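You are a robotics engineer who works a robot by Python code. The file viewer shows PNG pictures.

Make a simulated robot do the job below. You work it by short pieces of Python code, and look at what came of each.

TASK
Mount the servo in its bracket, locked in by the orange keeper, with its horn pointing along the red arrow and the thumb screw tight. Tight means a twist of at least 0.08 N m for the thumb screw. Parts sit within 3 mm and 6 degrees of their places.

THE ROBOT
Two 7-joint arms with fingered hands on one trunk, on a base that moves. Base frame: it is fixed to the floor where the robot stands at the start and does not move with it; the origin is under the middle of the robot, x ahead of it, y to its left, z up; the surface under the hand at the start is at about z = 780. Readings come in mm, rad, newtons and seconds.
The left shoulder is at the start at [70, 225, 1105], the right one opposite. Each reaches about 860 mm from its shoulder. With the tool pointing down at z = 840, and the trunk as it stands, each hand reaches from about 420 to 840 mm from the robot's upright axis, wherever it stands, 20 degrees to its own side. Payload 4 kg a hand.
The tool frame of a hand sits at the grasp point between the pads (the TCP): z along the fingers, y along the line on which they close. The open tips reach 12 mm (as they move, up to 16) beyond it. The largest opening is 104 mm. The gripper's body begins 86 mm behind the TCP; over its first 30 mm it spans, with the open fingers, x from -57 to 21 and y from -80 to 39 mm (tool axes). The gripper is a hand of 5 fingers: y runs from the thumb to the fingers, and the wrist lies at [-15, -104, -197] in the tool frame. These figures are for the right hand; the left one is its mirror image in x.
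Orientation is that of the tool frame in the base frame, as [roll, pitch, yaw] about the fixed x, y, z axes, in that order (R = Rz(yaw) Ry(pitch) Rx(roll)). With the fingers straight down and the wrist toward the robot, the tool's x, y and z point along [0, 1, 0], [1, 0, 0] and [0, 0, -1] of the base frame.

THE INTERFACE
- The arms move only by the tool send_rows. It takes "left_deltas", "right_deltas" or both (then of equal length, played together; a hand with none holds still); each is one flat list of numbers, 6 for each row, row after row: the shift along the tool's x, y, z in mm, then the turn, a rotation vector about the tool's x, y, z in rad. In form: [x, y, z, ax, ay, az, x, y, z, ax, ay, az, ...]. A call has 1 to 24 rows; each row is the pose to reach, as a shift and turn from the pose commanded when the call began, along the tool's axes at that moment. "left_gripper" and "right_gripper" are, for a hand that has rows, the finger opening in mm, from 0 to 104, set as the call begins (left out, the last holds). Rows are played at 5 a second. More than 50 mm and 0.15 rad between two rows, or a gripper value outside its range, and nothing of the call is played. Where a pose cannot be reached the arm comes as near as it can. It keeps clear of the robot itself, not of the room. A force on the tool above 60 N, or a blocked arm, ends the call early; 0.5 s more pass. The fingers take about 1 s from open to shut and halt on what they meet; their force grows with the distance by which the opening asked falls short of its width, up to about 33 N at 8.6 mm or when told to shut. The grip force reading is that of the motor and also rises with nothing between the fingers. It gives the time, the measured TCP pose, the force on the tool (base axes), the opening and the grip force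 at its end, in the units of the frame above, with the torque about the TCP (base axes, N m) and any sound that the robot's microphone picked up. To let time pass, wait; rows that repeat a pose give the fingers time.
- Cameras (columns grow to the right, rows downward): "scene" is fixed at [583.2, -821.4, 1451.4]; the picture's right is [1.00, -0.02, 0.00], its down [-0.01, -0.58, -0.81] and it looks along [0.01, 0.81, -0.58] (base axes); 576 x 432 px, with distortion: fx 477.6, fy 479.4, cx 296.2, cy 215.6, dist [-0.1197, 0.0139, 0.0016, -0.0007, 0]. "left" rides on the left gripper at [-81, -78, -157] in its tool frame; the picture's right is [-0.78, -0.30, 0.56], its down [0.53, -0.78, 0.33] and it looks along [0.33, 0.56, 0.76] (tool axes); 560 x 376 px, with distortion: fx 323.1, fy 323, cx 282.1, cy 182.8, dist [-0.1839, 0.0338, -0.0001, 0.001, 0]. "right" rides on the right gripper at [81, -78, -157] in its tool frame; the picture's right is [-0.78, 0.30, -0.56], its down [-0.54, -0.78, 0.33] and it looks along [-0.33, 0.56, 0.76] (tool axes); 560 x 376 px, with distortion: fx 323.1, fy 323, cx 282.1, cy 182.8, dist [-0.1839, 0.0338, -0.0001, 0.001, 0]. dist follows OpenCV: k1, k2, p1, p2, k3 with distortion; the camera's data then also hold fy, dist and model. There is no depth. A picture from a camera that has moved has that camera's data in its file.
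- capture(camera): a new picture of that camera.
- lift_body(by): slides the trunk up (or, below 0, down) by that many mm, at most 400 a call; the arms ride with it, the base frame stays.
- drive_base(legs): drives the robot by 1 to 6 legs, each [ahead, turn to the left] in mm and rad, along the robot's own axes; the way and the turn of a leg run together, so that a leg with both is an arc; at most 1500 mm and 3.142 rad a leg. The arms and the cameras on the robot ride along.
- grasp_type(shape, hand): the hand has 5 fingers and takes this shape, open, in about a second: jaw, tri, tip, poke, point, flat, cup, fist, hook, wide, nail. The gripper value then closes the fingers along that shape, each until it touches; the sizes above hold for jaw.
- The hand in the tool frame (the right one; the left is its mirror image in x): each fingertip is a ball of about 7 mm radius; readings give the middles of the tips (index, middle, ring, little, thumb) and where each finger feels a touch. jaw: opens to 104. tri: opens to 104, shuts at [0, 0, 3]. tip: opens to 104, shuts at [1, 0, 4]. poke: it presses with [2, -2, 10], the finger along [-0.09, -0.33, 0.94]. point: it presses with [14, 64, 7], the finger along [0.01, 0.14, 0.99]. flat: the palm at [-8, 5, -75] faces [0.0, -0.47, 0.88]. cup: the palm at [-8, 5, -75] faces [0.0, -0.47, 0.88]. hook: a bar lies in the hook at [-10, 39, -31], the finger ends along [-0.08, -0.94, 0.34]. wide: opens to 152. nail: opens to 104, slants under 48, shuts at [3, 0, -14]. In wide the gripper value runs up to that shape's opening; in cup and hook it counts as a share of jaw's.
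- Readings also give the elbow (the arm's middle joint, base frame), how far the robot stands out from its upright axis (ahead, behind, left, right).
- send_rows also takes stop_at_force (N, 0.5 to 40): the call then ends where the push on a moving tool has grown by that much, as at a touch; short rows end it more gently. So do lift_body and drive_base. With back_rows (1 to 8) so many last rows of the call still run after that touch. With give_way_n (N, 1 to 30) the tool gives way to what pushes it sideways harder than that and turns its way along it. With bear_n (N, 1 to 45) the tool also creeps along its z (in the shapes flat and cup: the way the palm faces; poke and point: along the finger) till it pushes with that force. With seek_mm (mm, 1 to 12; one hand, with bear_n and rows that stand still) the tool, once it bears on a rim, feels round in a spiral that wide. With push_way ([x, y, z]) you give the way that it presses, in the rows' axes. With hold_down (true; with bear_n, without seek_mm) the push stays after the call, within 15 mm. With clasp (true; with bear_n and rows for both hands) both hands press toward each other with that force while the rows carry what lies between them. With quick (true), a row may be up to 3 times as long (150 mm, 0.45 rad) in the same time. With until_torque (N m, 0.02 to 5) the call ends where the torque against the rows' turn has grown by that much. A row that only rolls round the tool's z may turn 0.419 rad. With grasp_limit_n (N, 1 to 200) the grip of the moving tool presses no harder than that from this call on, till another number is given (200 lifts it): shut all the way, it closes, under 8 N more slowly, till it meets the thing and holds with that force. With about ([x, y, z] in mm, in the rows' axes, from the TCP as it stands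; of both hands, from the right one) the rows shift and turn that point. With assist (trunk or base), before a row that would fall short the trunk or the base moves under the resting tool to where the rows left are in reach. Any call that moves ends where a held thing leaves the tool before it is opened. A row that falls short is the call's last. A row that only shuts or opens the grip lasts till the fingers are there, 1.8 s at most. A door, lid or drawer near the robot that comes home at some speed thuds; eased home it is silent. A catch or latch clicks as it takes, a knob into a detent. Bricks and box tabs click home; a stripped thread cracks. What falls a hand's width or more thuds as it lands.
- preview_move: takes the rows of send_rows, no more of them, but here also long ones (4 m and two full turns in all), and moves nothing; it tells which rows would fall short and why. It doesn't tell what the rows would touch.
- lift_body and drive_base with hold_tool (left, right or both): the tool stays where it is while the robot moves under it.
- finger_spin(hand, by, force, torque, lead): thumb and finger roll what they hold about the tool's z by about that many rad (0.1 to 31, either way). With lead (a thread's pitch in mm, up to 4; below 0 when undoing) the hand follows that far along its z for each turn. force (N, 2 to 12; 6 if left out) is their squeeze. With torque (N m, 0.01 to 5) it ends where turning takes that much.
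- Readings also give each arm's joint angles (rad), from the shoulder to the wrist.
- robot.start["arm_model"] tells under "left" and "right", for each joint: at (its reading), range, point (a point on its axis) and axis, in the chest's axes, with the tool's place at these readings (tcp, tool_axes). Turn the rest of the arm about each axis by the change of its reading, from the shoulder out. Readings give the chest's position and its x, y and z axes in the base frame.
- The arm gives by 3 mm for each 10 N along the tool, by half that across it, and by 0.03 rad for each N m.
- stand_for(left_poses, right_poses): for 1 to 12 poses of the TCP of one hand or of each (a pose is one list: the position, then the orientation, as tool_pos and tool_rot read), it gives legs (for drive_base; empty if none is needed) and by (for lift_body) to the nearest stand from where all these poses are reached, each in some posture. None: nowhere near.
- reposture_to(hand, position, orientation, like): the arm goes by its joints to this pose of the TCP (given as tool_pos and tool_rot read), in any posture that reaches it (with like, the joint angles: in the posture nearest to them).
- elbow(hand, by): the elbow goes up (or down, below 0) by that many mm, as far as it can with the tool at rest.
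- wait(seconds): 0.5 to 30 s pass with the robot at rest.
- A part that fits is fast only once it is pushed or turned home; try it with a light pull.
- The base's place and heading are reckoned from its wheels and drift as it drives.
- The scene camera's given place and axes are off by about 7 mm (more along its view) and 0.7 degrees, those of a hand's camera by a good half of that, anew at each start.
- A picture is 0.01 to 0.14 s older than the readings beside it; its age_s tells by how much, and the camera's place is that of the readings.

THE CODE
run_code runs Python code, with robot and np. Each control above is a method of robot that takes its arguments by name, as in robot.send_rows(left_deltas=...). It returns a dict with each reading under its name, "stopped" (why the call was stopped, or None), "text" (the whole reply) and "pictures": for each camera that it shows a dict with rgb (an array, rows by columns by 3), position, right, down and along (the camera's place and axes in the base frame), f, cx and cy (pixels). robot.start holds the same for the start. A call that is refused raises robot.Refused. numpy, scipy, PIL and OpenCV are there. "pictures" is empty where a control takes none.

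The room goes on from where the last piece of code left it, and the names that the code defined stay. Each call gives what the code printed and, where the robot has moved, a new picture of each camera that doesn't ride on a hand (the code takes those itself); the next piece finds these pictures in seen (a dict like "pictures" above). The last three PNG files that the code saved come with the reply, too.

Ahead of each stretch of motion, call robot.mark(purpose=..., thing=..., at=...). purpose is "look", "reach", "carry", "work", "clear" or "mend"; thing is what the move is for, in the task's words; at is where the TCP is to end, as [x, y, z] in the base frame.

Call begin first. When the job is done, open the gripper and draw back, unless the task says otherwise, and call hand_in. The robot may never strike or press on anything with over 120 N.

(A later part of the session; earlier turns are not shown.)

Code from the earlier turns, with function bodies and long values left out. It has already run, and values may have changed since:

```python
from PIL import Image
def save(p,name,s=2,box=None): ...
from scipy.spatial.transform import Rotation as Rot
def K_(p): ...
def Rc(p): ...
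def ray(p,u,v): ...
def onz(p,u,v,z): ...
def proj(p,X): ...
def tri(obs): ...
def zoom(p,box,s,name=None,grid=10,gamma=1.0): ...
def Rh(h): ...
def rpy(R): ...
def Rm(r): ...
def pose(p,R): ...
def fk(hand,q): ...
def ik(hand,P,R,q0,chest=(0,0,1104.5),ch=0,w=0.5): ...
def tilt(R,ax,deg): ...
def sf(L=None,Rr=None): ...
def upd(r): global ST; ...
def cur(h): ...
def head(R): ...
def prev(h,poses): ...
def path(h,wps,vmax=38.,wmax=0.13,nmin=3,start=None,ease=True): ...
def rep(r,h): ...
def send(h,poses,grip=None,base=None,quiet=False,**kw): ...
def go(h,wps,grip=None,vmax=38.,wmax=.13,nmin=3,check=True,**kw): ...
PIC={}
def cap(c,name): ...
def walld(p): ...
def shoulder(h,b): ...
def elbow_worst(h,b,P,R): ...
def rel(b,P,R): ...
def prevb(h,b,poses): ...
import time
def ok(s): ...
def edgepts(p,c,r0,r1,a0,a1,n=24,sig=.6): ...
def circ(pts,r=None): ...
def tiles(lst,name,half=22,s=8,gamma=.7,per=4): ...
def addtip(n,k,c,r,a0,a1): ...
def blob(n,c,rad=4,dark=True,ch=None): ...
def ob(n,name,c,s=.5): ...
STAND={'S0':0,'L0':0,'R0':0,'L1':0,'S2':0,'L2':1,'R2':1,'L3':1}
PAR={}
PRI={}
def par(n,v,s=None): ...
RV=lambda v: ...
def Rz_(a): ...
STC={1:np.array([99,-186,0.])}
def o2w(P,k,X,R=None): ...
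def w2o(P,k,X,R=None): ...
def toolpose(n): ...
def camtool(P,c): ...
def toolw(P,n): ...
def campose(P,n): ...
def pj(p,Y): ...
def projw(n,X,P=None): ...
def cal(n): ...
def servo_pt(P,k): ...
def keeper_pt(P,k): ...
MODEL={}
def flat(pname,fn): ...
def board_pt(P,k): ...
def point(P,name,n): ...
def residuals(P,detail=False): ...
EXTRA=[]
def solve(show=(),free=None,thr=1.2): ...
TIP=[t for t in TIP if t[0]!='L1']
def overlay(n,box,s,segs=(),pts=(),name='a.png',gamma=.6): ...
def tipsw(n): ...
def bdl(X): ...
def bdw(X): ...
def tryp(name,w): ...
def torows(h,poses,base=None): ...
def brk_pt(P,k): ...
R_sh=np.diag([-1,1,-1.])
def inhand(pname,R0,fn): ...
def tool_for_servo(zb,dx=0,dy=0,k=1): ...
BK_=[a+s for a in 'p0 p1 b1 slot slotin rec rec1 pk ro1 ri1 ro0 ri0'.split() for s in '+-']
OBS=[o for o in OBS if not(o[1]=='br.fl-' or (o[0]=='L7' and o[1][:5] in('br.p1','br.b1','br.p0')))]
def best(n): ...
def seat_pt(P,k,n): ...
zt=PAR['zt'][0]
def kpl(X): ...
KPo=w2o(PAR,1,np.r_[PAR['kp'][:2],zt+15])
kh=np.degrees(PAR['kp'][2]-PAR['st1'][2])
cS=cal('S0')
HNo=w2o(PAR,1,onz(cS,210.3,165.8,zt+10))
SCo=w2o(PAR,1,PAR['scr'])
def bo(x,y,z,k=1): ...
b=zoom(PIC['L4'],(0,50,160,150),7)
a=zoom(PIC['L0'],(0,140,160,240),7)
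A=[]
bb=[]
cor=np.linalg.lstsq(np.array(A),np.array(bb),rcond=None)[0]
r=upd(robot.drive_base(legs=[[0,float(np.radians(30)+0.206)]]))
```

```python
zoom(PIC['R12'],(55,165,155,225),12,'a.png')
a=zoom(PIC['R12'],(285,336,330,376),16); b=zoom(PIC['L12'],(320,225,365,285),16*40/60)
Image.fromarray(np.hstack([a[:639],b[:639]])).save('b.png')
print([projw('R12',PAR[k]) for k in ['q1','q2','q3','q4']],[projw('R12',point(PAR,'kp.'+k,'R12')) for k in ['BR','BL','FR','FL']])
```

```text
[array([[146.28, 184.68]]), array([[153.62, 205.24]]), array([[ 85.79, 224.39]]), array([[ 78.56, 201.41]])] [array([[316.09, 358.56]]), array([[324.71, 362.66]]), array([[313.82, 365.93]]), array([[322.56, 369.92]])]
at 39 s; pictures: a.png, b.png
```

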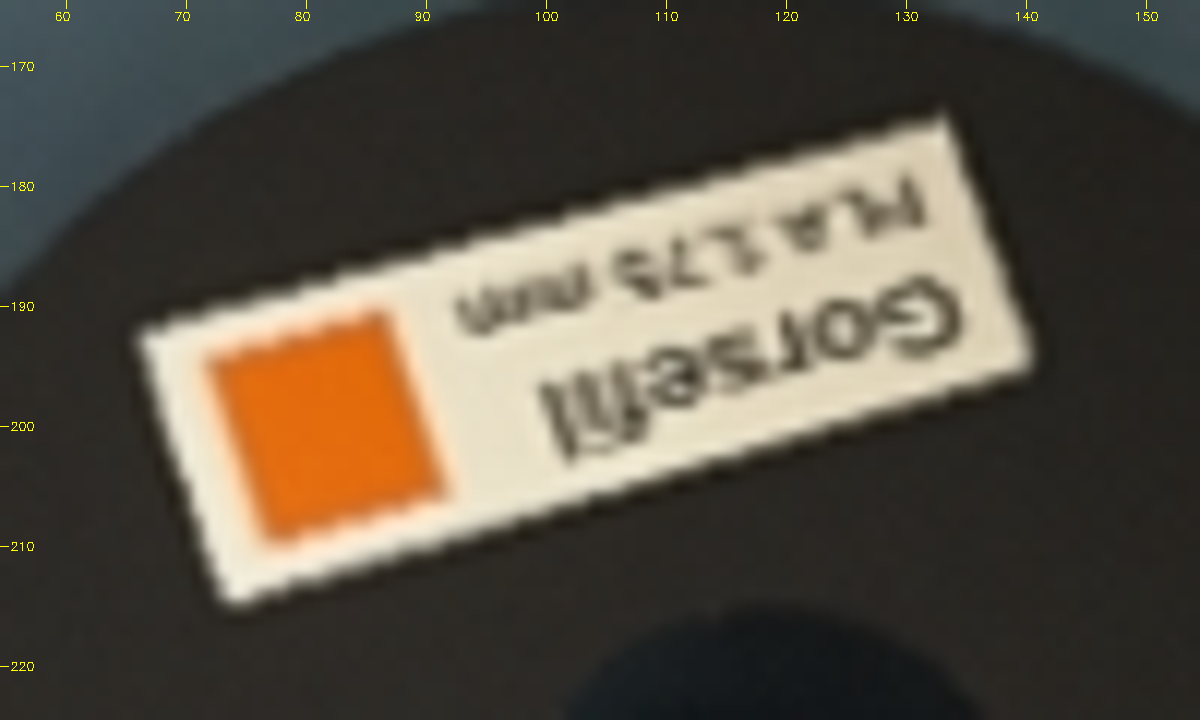

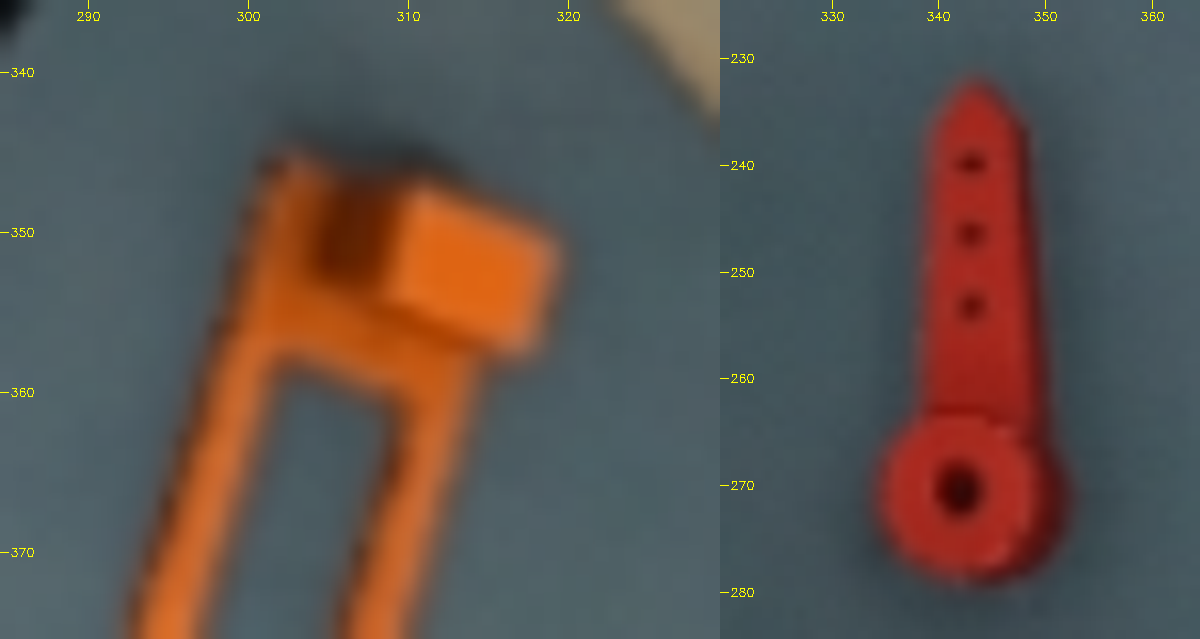

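```python
for k,c in dict(q1=(133.3,173.8),q2=(141,195.3),q3=(73.3,215.3),q4=(65.6,192.2)).items(): ob('R12',k,c,.5)
for k,c in dict(BR=(310.3,346.5),BL=(319.8,350.5),FR=(308.3,354),FL=(317.3,358)).items(): ob('R12','kp.'+k,c,.6)
def horn_pt(P,k):
    hh,ha,d1,dd,lt=P['hnd']
    return np.array({'hub':(0,0,hh),'h1':(d1,0,ha),'h2':(d1+dd,0,ha),'h3':(d1+2*dd,0,ha),'tip':(lt,0,ha)}[k])
MODEL['hn']=flat('hn',horn_pt); par('hn',[358,320,.1]); par('hnd',[10,4,17,7,40],[3,2,4,2,5])
for k,c in dict(hub=(341.9,270.4),h1=(343.1,253.2),h2=(343.1,246.4),h3=(343.1,239.8),tip=(343.6,231.3)).items(): ob('L12','hn.'+k,c,.4 if k!='tip' else .7)
ob('S0','hn.hub',(210.4,165.3),.6);ob('S0','hn.tip',(225.7,166.3),.7)
PRI['st2']=(PAR['st1'].copy(),np.array([5,5,.04]))
t0=time.time();solve(['cam_left','cam_right','st1','st2','zt','kp','kpd','hn','hnd','svs','svd']);print(time.time()-t0)
zt=PAR['zt'][0]
KPo=w2o(PAR,2,np.r_[PAR['kp'][:2],zt+15]); kh=np.degrees(PAR['kp'][2]-PAR['st2'][2]); print(KPo,kh)
bh=np.degrees(PAR['bd'][2]-PAR['st2'][2]); print(bh,bo(0,0,0,2))
def backwall(X): return 29.8-(o2w(PAR,2,X)[:2]-[898,-134])@[np.cos(.1444),np.sin(.1444)]
for t in (10,15,20):
    R1=tilt(Rh(kh+90),'y',t); print(t,R1[:,2],[round(backwall(KPo+R1@np.array(v))) for v in [(81,-78,-157),(24,45,-40),(-15,-104,-197)]])
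R1=tilt(Rh(kh+90),'y',15);R2=tilt(Rh(180+bh),'y',15)
print(prev('right',[(KPo+[-15,-8,60],R1),(KPo,R1),(KPo+[-20,0,100],R1),((650,-180,900),tilt(Rh(-120),'y',15)),(bo(0,-60,60,2),R2),(bo(0,-60,16,2),R2),(bo(0,-10,16,2),R2)]))
```

```text
cost 75.5 n 534 193
cam_left [0.9034, -3.2074, 4.9156, 0.006, -0.0029, -0.0054] +- [0.509, 0.503, 0.586, 0.002, 0.002, 0.001]
cam_right [0.7232, 0.4528, -4.9744, 0.001, -0.0002, 0.0041] +- [0.83, 0.868, 0.961, 0.003, 0.003, 0.002]
st1 [8.9655, 4.9195, 0.0049] +- [0.87, 1.342, 0.002]
zt [780.1642] +- [0.952]
svd [39.0094, 18.9248, 39.8618, 28.3331, 54.146, 10.119, 47.7371] +- [0.234, 0.175, 0.471, 0.498, 0.298, 0.196, 0.551]
kp [875.2173, -293.0904, 3.6402] +- [1.485, 1.446, 0.009]
kpd [13.4497, 21.6613, 18.3744, 51.5244, 13.8258] +- [0.524, 0.512, 0.865, 0.6, 0.378]
svs [-0.0163, 0.1766, -0.8278, 0.0108, 0.0031, -0.0036] +- [0.487, 0.555, 1.143, 0.016, 0.016, 0.011]
st2 [8.7416, 5.5577, -0.0274] +- [1.003, 1.632, 0.002]
hn [357.2992, 327.969, 0.0473] +- [1.142, 1.628, 0.029]
hnd [7.6504, 4.2767, 17.8963, 6.9784, 40.929] +- [1.789, 1.561, 0.594, 0.294, 0.864]
[('R0', 'kp.FR', [-0.0, -1.7]), ('L8', 'svh.fC', [-0.8, 1.2]), ('S8', 'svh.S', [-0.8, -1.9]), ('L0', 'tip0', [-0.1, 1.4]), ('L0', 'tip4', [0.4, -2.2]), ('L2', 'tip1', [-0.4, -1.9]), ('R0', 'tip4', [-2.0, -2.4]), ('L4', 'tip4', [-1.3, 0.2])]
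54.05976462364197
[ 869.27 -277.58  795.16] 210.13911688938876
9.798882109628511 [469.24 -12.18 825.75]
10 [ 0.15  0.09 -0.98] [53, 44, 157]
15 [ 0.22  0.13 -0.97] [67, 48, 173]
20 [ 0.3   0.17 -0.94] [81, 51, 188]
every row is in reach
right fingertips at the last pose, as now bent (base frame): [[414.0, -38.0, 841.0], [410.0, -22.0, 836.0], [407.0, -5.0, 835.0], [406.0, 14.0, 850.0], [528.0, -12.0, 841.0]]
at 39 s; pictures: scene
```

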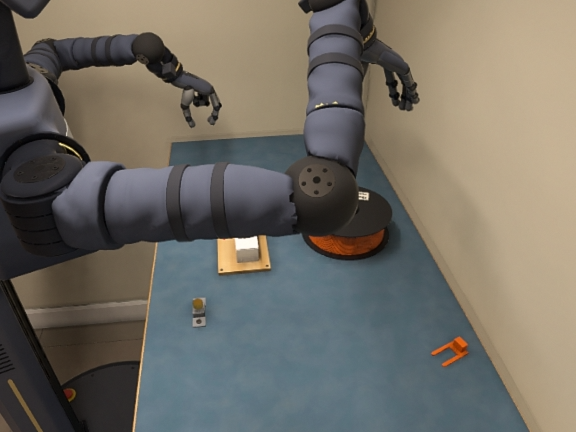

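```python
TL=15
R1=tilt(Rh(kh+90),'y',TL)
w=[(KPo-R1[:,2]*55,R1)]
ps=path('right',w); print(len(ps),min(backwall(p+R@np.array(v)) for p,R in ps for v in [(81,-78,-157),(24,70,-20),(-58,70,-20)]))
robot.mark(purpose='reach',thing='orange keeper',at=[float(x) for x in KPo])
r=upd(robot.grasp_type(shape='tip',hand='right')); print(r['right_fingertips'])
r=go('right',w,grip=44); print(r['right_fingertips'],r['right_joint angles'],r['right_elbow'])
p=cap('right','R13'); STAND['R13']=2; save(p,'b.png')
overlay('R13',(190,180,330,330),7,pts=[point(PAR,'kp.'+k,'R13') for k in 'FR FL BR BL TR TL'.split()]+tipsw('R13'),gamma=.8);
```

```text
15 47.4216050809746
[[0.8, 57.8, 2.8], [-8.9, -4.2, -45.1], [-24.5, -7.5, -52.4], [-37.3, -9.1, -56.0], [-0.5, -58.7, 2.9]]
t=44.0 stop=None right p=[ 857.  -284.3  848.3] head=-59.8 z=[ 0.22  0.13 -0.97] F=[-0.8, -0.7, -1.1] T=[0.01, 0.0, -0.02] w=44.3 gf=0.1
[[0.8, 29.3, 4.2], [-8.5, -4.1, -46.7], [-25.1, -7.4, -54.2], [-36.5, -9.2, -60.4], [-0.3, -29.9, 3.4]] [1.068, 0.997, -1.091, 1.524, -2.524, 1.689, -1.056] [563.8, -480.7, 1030.7]
at 44 s; pictures: scene, b.png, a.png
```

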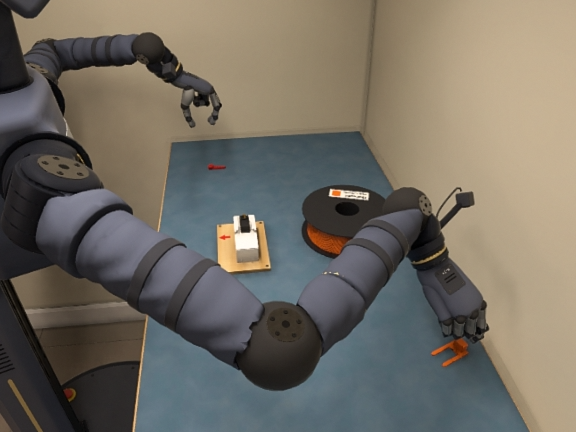

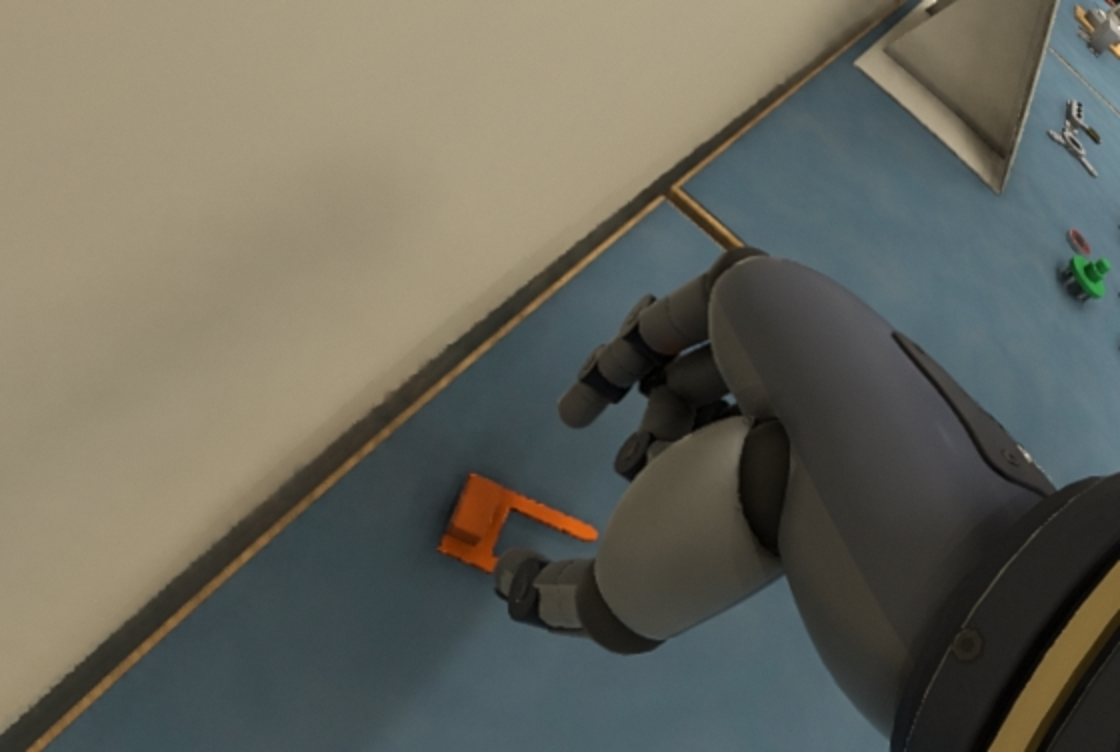

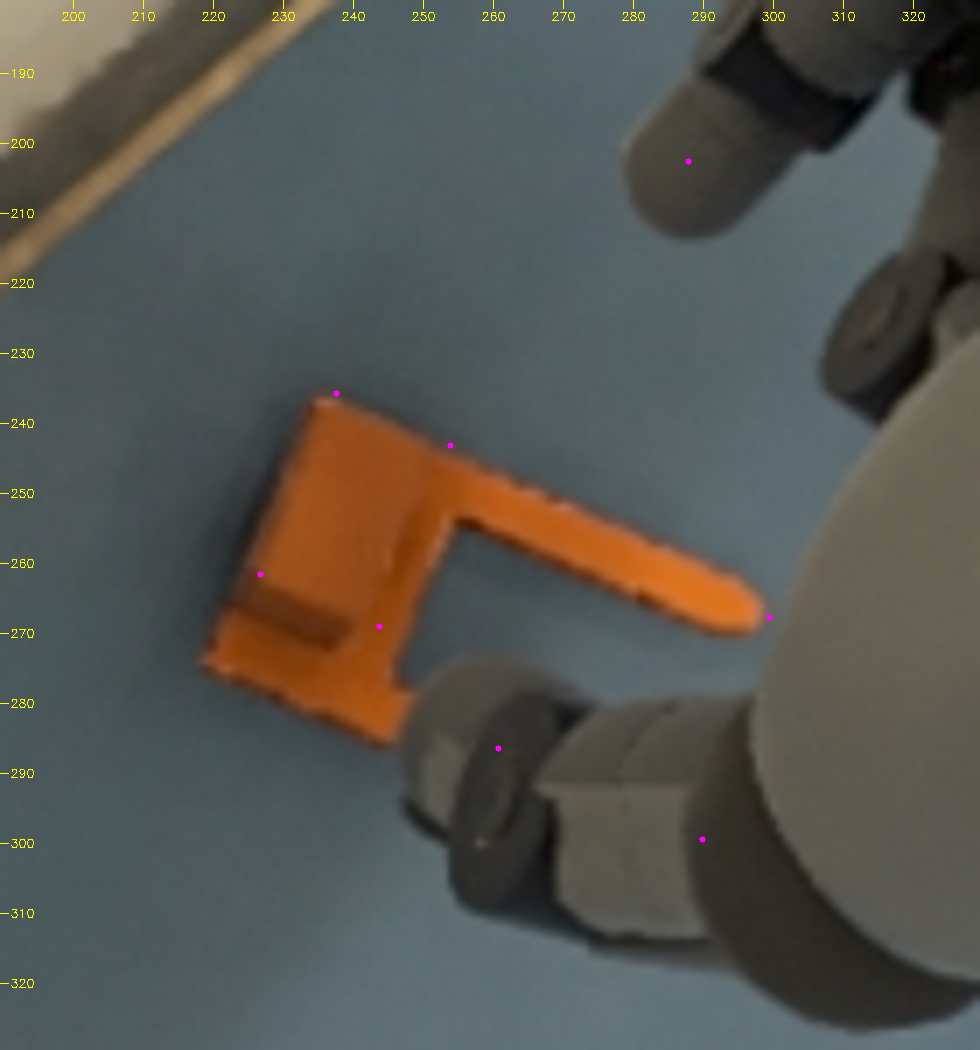

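```python
class Trk(dict):
    def __init__(s,*a): super().__init__(*a); s.used=set()
    def __getitem__(s,k): s.used.add(k); return dict.__getitem__(s,k)
    def get(s,k,d=None): s.used.add(k); return dict.get(s,k,d)
def blocks():
    B=[]; G={}
    for o in OBS: G.setdefault((o[0],o[1].split('.')[0]),[]).append(o)
    for (n,_),os_ in G.items():
        uv=np.array([o[2:4] for o in os_]); sg=np.array([o[4] for o in os_])[:,None]
        B.append(lambda P,n=n,os_=os_,uv=uv,sg=sg:((projw(n,np.array([point(P,o[1],n) for o in os_]),P)-uv)/sg).ravel())
    for n,k,u,v,r in TIP:
        def f(P,n=n,k=k,u=u,v=v):
            p=PIC[n]; t,R=camtool(P,p['cam']); return (pj(p,(p['tips'][k]-t)@R)[0]-[u,v])/(2. if k==4 else 1.2)
        B.append(f)
    for k,(m,s) in PRI.items():
        if s is not None: B.append(lambda P,k=k,m=m,s=s:(P[k]-m)/s)
    for f in EXTRA: B.append(lambda P,f=f:np.atleast_1d(f(P)))
    return B
def solve(show=(),free=None,thr=1.3,iters=5):
    global COV
    for n in {o[0] for o in OBS}:
        if PIC[n]['cam']!='scene' and 'e_'+n not in PAR: par('e_'+n,np.zeros(6),[.4]*3+[.0012]*3)
    keys=[k for k in PAR if free is None or k in free]; sz=np.cumsum([0]+[len(PAR[k]) for k in keys]); ix={k:sz[i] for i,k in enumerate(keys)}
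    B=blocks(); dep=[]
    for f in B: t=Trk(PAR); f(t); dep.append([k for k in t.used if k in ix])
    for it in range(iters):
        H=np.eye(sz[-1])*1e-6; g=np.zeros(sz[-1]); cost=0
        for f,ks in zip(B,dep):
            if not ks: continue
            r=f(PAR); J=[];I=[]
            for k in ks:
                for j in range(len(PAR[k])):
                    P=dict(PAR); v=PAR[k].copy(); v[j]+=1e-5; P[k]=v; J.append((f(P)-r)/1e-5); I.append(ix[k]+j)
            J=np.array(J); w=1/np.sqrt(1+(r/2)**2); H[np.ix_(I,I)]+=(J*w)@J.T; g[I]+=(J*w)@r; cost+=(w*r*r).sum()/2
        dx=-np.linalg.solve(H,g)
        for k in keys: PAR[k]=PAR[k]+dx[ix[k]:ix[k]+len(PAR[k])]
        if -g@dx<.02: break
    sd=np.sqrt(np.diag(np.linalg.inv(H))); print('cost',round(cost,1),'iters',it+1)
    for k in show: print(k,PAR[k].round(4).tolist(),'+-',sd[ix[k]:ix[k]+len(PAR[k])].round(3).tolist())
    print([(n,m,e.round(1).tolist()) for n,m,e in residuals(PAR,True) if np.abs(e).max()>thr])
addtip('R13',0,(288.3,204),10,60,220);addtip('R13',4,(261,287.5),14,170,290)
zoom(PIC['R13'],(210,228,305,293),14,'a.png',gamma=.6);
```

```text
R13 0 [288.34 204.35   9.45] r mm 6.13 nominal [290.24 201.36]
R13 4 [257.9  283.49  10.41] r mm 6.0 nominal [262.2  287.37]
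at 44 s; pictures: a.png
```

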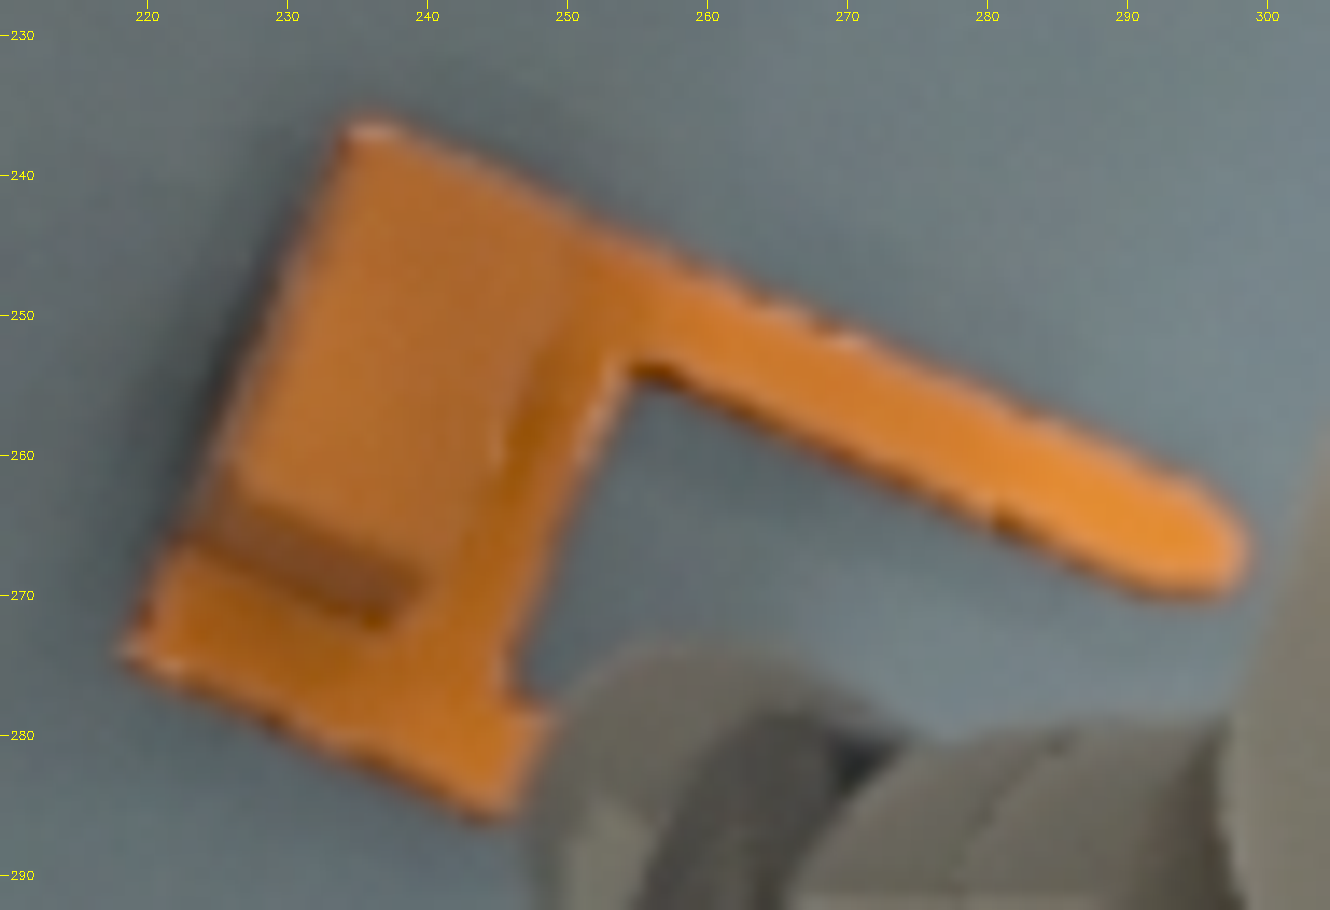

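```python
TIP=[t for t in TIP if not(t[0]=='R13' and t[1]==4)]
TIP=[t if t[0]!='R13' else ('R13',0,288.6,203.9,9.9) for t in TIP]
par('kpe',[4,14.3,10,17.3],[1,2,1,1.5])
def keeper_pt(P,k):
    a,b,hk,lt,yt=P['kpd']; hp,xc,yc,yo=P['kpe']
    return np.array({'FR':(a/2,-b/2,hk),'FL':(a/2,b/2,hk),'BR':(-a/2,-b/2,hk),'BL':(-a/2,b/2,hk),'TR':(lt,-yt,2),'TL':(lt,yt,2),'bFR':(a/2,-b/2,hp),'bBR':(-a/2,-b/2,hp),'pR':(-a/2,-yo,hp),'pL':(-a/2,yo,hp),'cL':(xc,yc,hp),'cR':(xc,-yc,hp),'oR':(42,-yo,hp),'oL':(42,yo,hp)}[k])
MODEL['kp']=flat('kp',keeper_pt)
for k,c in dict(BL=(234.3,235.3),FL=(251,243),FR=(240.5,269),BR=(224.6,261.7),bBR=(222.5,265.8),bFR=(237.5,273),pR=(218,274.5),cL=(254.3,253),cR=(245.5,277.3),TL=(299,267.5)).items(): ob('R13','kp.'+k,c,.5)
for k,c in dict(cR=(78.7,123.5),cL=(91.3,123.3),pR=(72.6,112.3)).items(): ob('R2','kp.'+k,c,.6)
t0=time.time();solve(['cam_right','st2','zt','kp','kpd','kpe','e_R13']);print(time.time()-t0)
zt=PAR['zt'][0]; kh=np.degrees(PAR['kp'][2]-PAR['st2'][2])
def kpo(x,y,z): return w2o(PAR,2,np.r_[PAR['kp'][:2],zt]+Rz_(PAR['kp'][2])@[x,y,z])
print(kpo(0,0,0),kh,best('R13')[0])
```

```text
cost 81.8 iters 4
cam_right [0.8584, 0.6087, -4.3449, 0.0028, -0.0012, 0.0034] +- [0.666, 0.686, 0.797, 0.002, 0.002, 0.002]
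st2 [8.6185, 5.5029, -0.0275] +- [0.795, 1.542, 0.002]
zt [780.3127] +- [0.864]
kp [876.3518, -292.2142, 3.6437] +- [1.014, 0.97, 0.006]
kpd [13.1106, 21.451, 17.6212, 52.1804, 14.003] +- [0.262, 0.301, 0.589, 0.364, 0.316]
kpe [3.5682, 13.6563, 10.2813, 17.5114] +- [0.673, 0.306, 0.278, 0.393]
e_R13 [-0.0528, -0.0234, -0.0466, 0.0001, -0.0001, -0.0001] +- [0.39, 0.386, 0.394, 0.001, 0.001, 0.001]
[('R0', 'kp.FR', [-0.1, -1.9]), ('S8', 'svh.S', [-0.8, -1.9]), ('R13', 'kp.bBR', [-1.3, 0.5]), ('L0', 'tip0', [-0.0, 1.3]), ('L0', 'tip4', [0.3, -2.2]), ('L2', 'tip1', [-0.4, -1.9]), ('R0', 'tip0', [0.2, 1.4]), ('R0', 'tip1', [1.3, 0.5]), ('R0', 'tip4', [-2.2, -1.5]), ('L4', 'tip4', [-1.4, 0.3])]
1.60365891456604
[ 870.51 -276.56  780.31] 210.34165711107167 [ 856.65 -283.85  847.76]
at 44 s; pictures: none, as the robot has not moved
```

```python
R1=tilt(Rh(kh+90),'y',TL)
G=kpo(-1.2,0,13)-R1@np.array([0.4,-.6,3.7]); print(G)
b=best('R13')
robot.mark(purpose='reach',thing='orange keeper',at=[float(x) for x in G])
ps=path('right',[(G,R1)],vmax=14,start=b)
r=send('right',ps,grip=38,base=b)
p=cap('right','R14'); STAND['R14']=2
KK='FR FL BR BL TR TL pR pL cL cR'.split()
overlay('R14',(220,180,340,310),8,pts=[point(PAR,'kp.'+k,'R14') for k in KK]+tipsw('R14'),gamma=.7);
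print([kpl(x).round(1) for x in tipsw('R14')])
```

```text
[ 870.69 -277.15  796.78]
t=45.7 stop=None right p=[ 871.8 -277.6  797.5] head=-59.8 z=[ 0.22  0.13 -0.97] F=[0.2, 0.2, -0.5] T=[0.0, -0.03, -0.01] w=35.2 gf=0.0
[array([-1.1, 27.5, 13.7]), array([20.1, -2.2, 60.2]), array([ -1.4, -25.2,  13.7])]
at 46 s; pictures: scene, a.png
```

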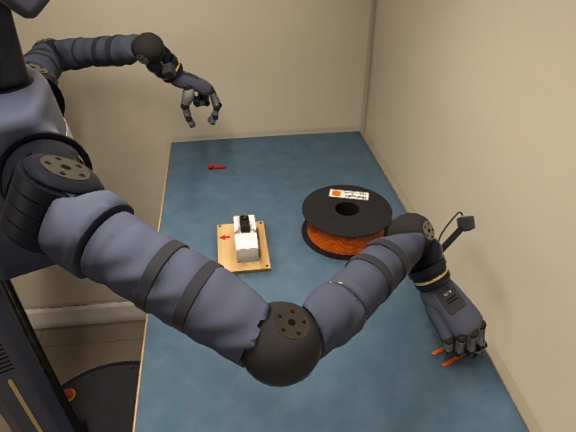

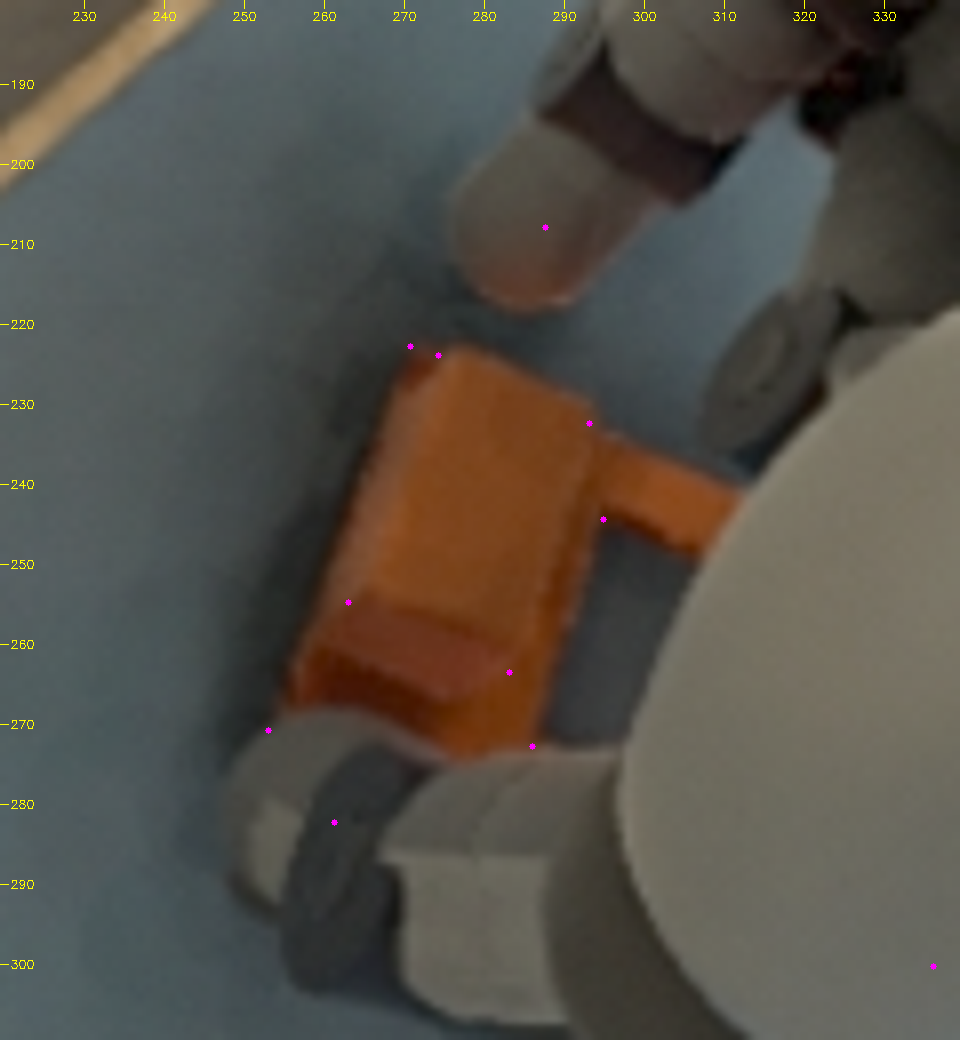

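```python
for k,c in dict(BL=(275.3,222.2),FL=(294,230.7),FR=(284,262),BR=(264,253.5),cL=(295.3,244)).items(): ob('R14','kp.'+k,c,.6)
p0,R0=cur('right')
r=send('right',[(p0+[0,0,-.8],R0)],grip=0,grasp_limit_n=18); print(r['right_fingertips'])
p=cap('right','R15'); STAND['R15']=2
solve(['cam_right','zt','kp','kpd'])
overlay('R15',(220,180,340,310),8,pts=[point(PAR,'kp.'+k,'R15') for k in KK]+tipsw('R15'),gamma=.7);
print([kpl(x).round(1) for x in tipsw('R15')])
cap('scene','S15');STAND['S15']=0
overlay('S15',(420,320,490,380),12,pts=[point(PAR,'kp.'+k,'R15') for k in ['TL','TR']],gamma=.8,name='b.png');
```

```text
t=47.2 stop=None right p=[ 872.7 -277.6  795.6] head=-59.8 z=[ 0.22  0.13 -0.97] F=[-0.3, -1.0, 0.3] T=[0.0, 0.03, 0.01] w=13.7 gf=17.6
    right_touch: [[5.1, 11.7, 3.5], -, -, -, [-5.2, -8.3, 1.6]]
[[7.5, 13.0, 5.6], [-8.6, -4.6, -54.0], [-25.5, -7.1, -61.4], [-35.4, -7.9, -67.7], [-7.2, -13.3, 0.4]]
cost 83.7 iters 3
cam_right [0.6332, 0.793, -4.5156, 0.0032, -0.0004, 0.0035] +- [0.648, 0.671, 0.79, 0.002, 0.002, 0.002]
zt [780.4125] +- [0.855]
kp [876.4344, -292.3744, 3.6432] +- [0.994, 0.966, 0.006]
kpd [13.0613, 21.5558, 17.814, 52.1689, 13.9954] +- [0.218, 0.25, 0.572, 0.362, 0.314]
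[('R0', 'kp.FR', [-0.1, -1.9]), ('R0', 'kp.FL', [-0.2, -1.3]), ('S8', 'svh.S', [-0.8, -1.9]), ('R13', 'kp.bBR', [-1.3, 0.5]), ('L0', 'tip0', [0.0, 1.4]), ('L0', 'tip4', [0.3, -2.2]), ('L2', 'tip1', [-0.4, -1.9]), ('R0', 'tip0', [0.2, 1.3]), ('R0', 'tip1', [1.3, 0.4]), ('R0', 'tip4', [-2.1, -1.8]), ('L4', 'tip4', [-1.4, 0.2])]
[array([-10.2,  15.1,  11.9]), array([20.7, -2.5, 65.4]), array([  5.3, -11.2,  13.2])]
at 47 s; pictures: scene, a.png, b.png
```

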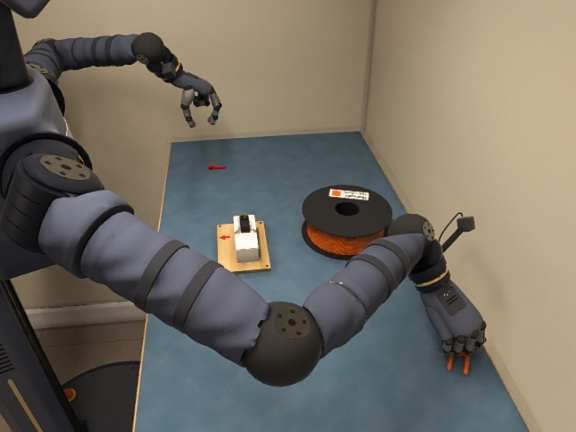

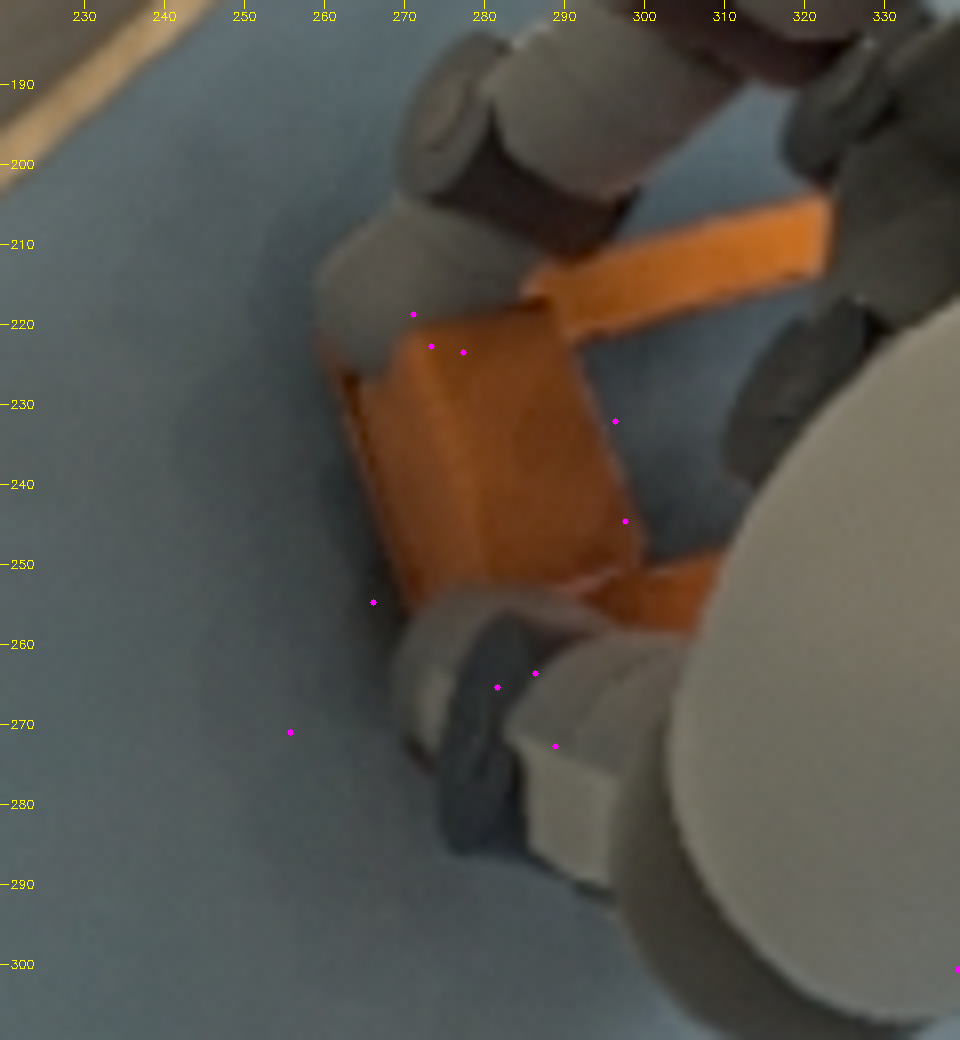

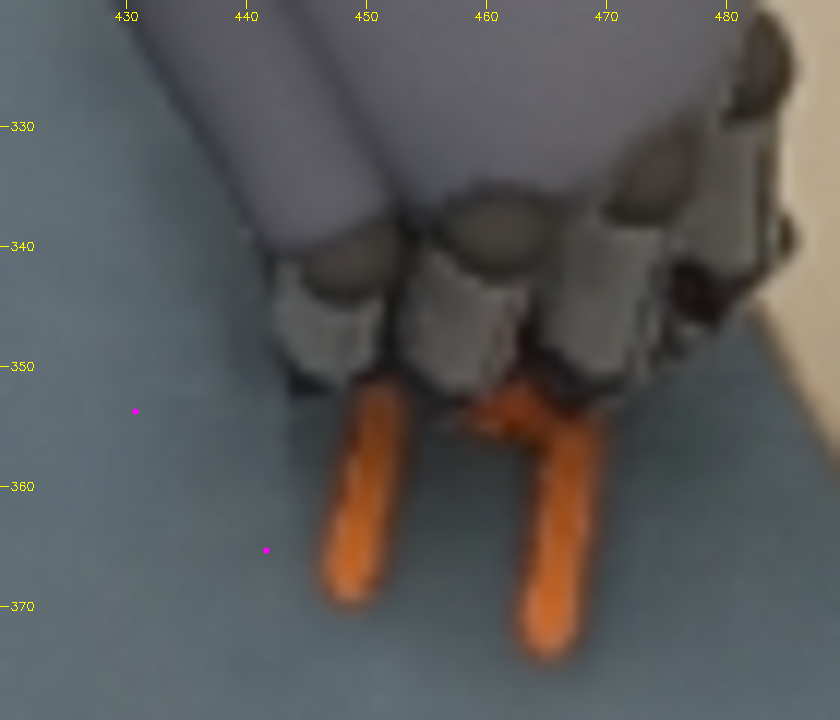

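```python
robot.mark(purpose='mend',thing='orange keeper',at=[float(x) for x in cur('right')[0]])
r=send('right',[cur('right')]*3,grip=0,grasp_limit_n=5); print(r['right_fingertips'])
p=cap('right','R16'); STAND['R16']=2
overlay('R16',(220,180,340,310),8,pts=[point(PAR,'kp.'+k,'R16') for k in KK]+tipsw('R16'),gamma=.7);
cap('scene','S16');STAND['S16']=0
overlay('S16',(420,320,490,380),12,pts=[point(PAR,'kp.'+k,'R15') for k in ['TL','TR']],gamma=.8,name='b.png');
```

```text
t=48.3 stop=None right p=[ 872.7 -277.5  795.7] head=-59.8 z=[ 0.22  0.13 -0.97] F=[0.3, -0.7, 0.0] T=[0.04, -0.01, 0.01] w=16.4 gf=5.8
    left_mean force: [-0.1, 0.01, 0.07]
    right_mean force: [-0.16, 0.3, -0.28]
    right_touch: [[1.1, 9.5, 4.2], -, -, -, [3.0, -12.4, 2.7]]
[[-0.1, 15.1, 3.3], [-7.7, -2.9, -58.0], [-25.2, -3.3, -66.0], [-37.6, -5.6, -69.8], [2.8, -17.3, 3.0]]
at 48 s; pictures: scene, a.png, b.png
```

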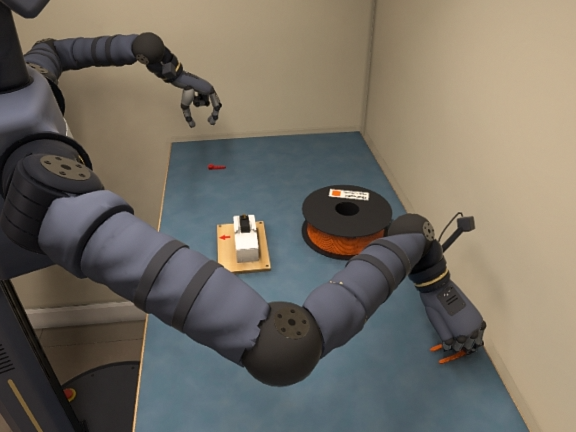

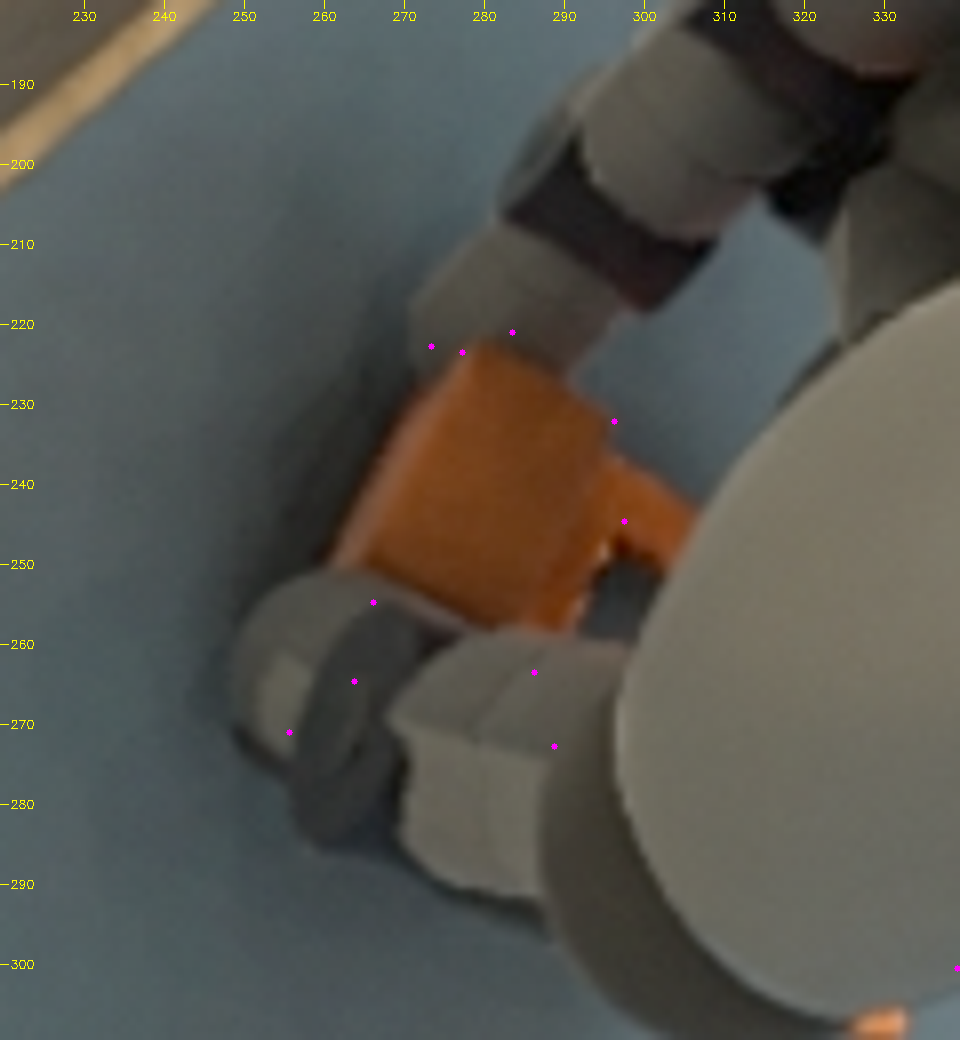

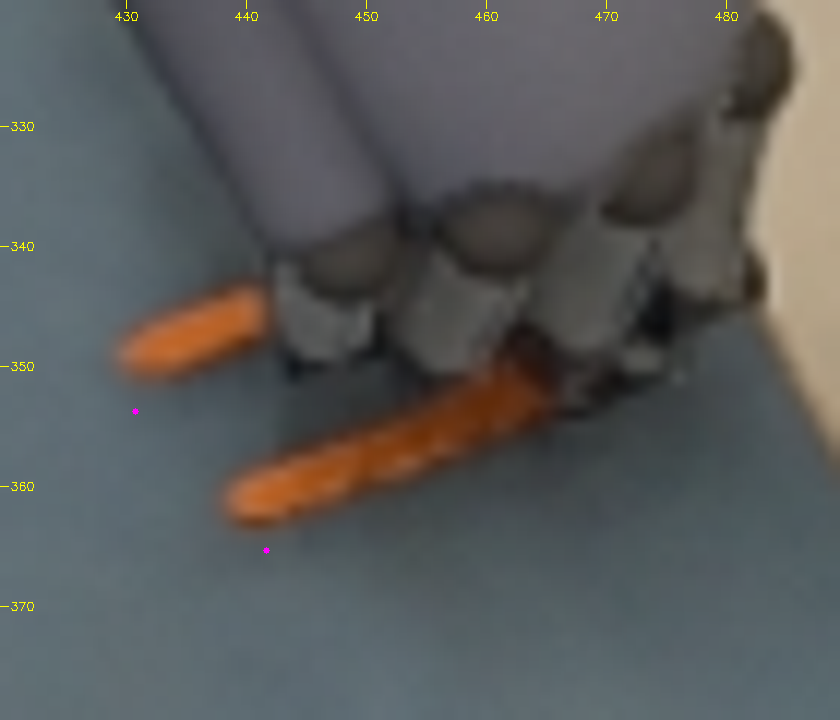

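```python
R_kh=Rot.from_euler('y',-TL,degrees=True).as_matrix()@R_sh
bh=np.degrees(PAR['bd'][2]-PAR['st2'][2])
p0,R0=cur('right')
R2=tilt(Rh(180+bh+7),'y',TL)
H1=bo(0,-70,30,2)
w=[(p0+[-2,-1,16],R0),(p0+[-25,-5,60],tilt(Rh(-66),'y',TL)),((640,-190,885),tilt(Rh(-118),'y',TL)),(H1,R2)]
print(len(path('right',w,vmax=34)))
robot.mark(purpose='carry',thing='orange keeper',at=[float(x) for x in bo(0,-66,16,2)])
r=go('right',w,vmax=34); print(r['right_fingertips'],r['right_joint angles'],r['right_elbow'])
p=cap('right','R17'); STAND['R17']=2; save(p,'b.png')
cap('scene','S17');STAND['S17']=0
zoom(p,(210,170,370,330),7,'a.png',gamma=.9);
```

```text
17
t=52.1 stop=None right p=[479.5 -82.1 857. ] head=-162.8 z=[ 0.08 -0.25 -0.97] F=[-0.3, 0.1, -0.1] T=[-0.04, -0.05, 0.01] w=15.1 gf=5.6
    right_touch: [[0.2, 9.4, 4.1], -, -, -, [-0.8, -12.5, 3.1]]
[[-0.1, 15.1, 3.3], [-7.9, -3.1, -57.0], [-24.8, -5.2, -64.2], [-37.6, -5.6, -69.8], [-0.9, -18.3, 3.2]] [1.728, 0.401, -1.998, 1.674, -0.841, 1.534, 1.426] [598.3, -277.6, 1158.0]
at 52 s; pictures: scene, b.png, a.png
```

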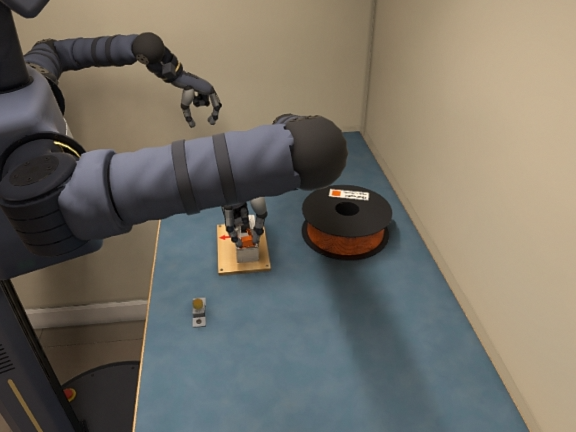

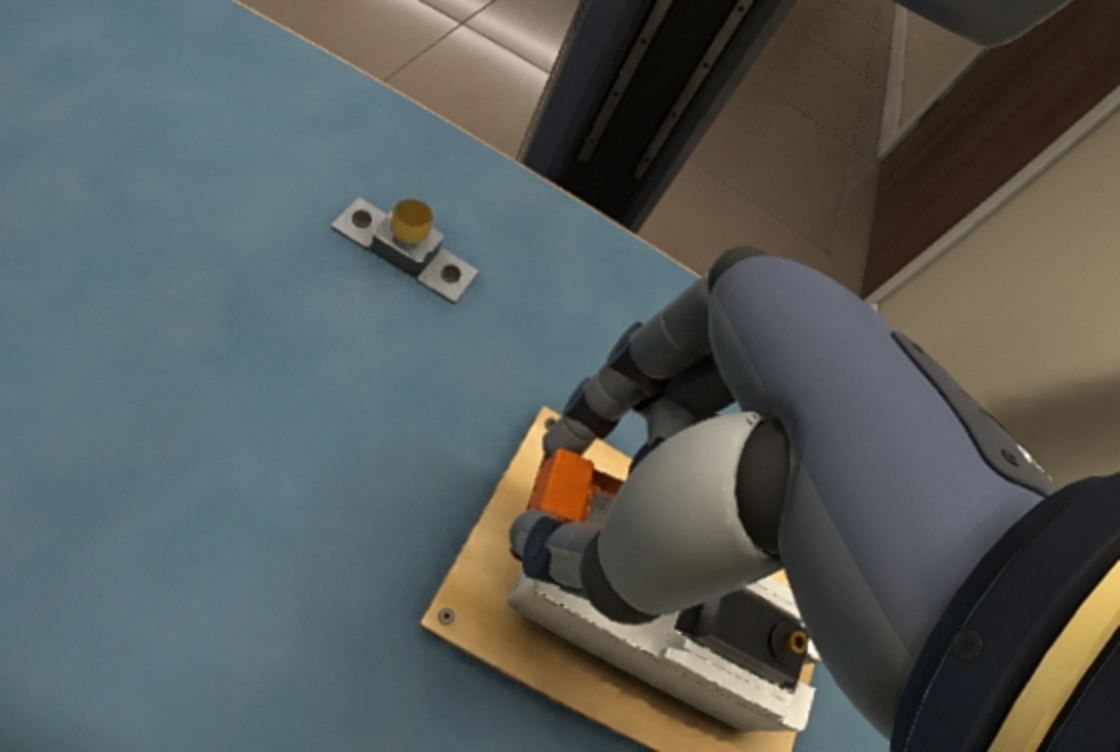

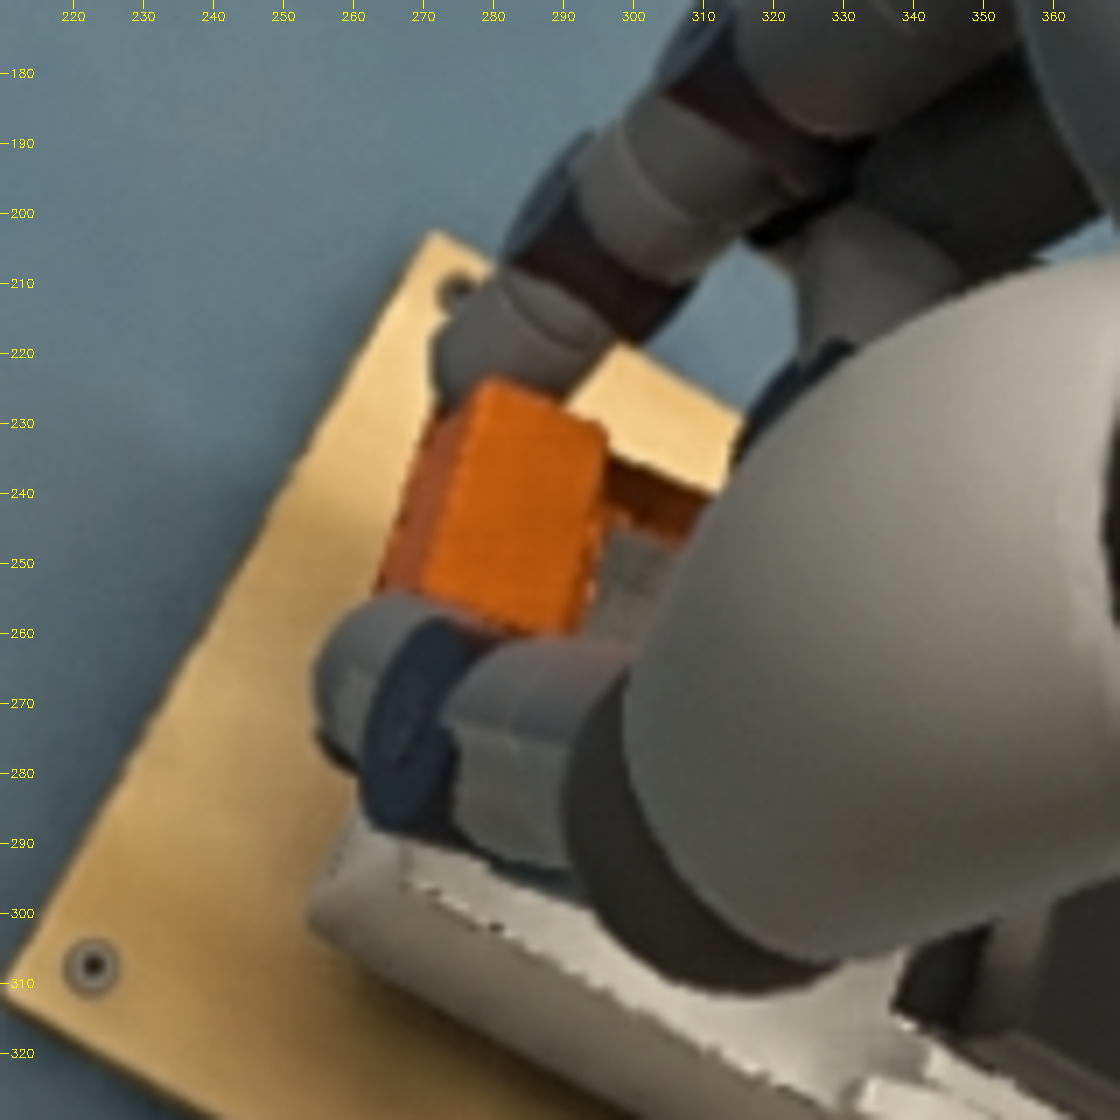

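```python
zoom(PIC['R17'],(255,212,320,272),16,'a.png',gamma=.7)
zoom(PIC['S17'],(225,212,272,265),20,'b.png',gamma=.8)
overlay('R17',(300,280,420,376),9,pts=[point(PAR,'br.'+k,'R17') for k in BK_]+[point(PAR,'svs.'+k,'R17') for k in 'A B C D fB fC S'.split()],gamma=.9,name='c.png');
```

```text
at 52 s; pictures: a.png, b.png, c.png
```

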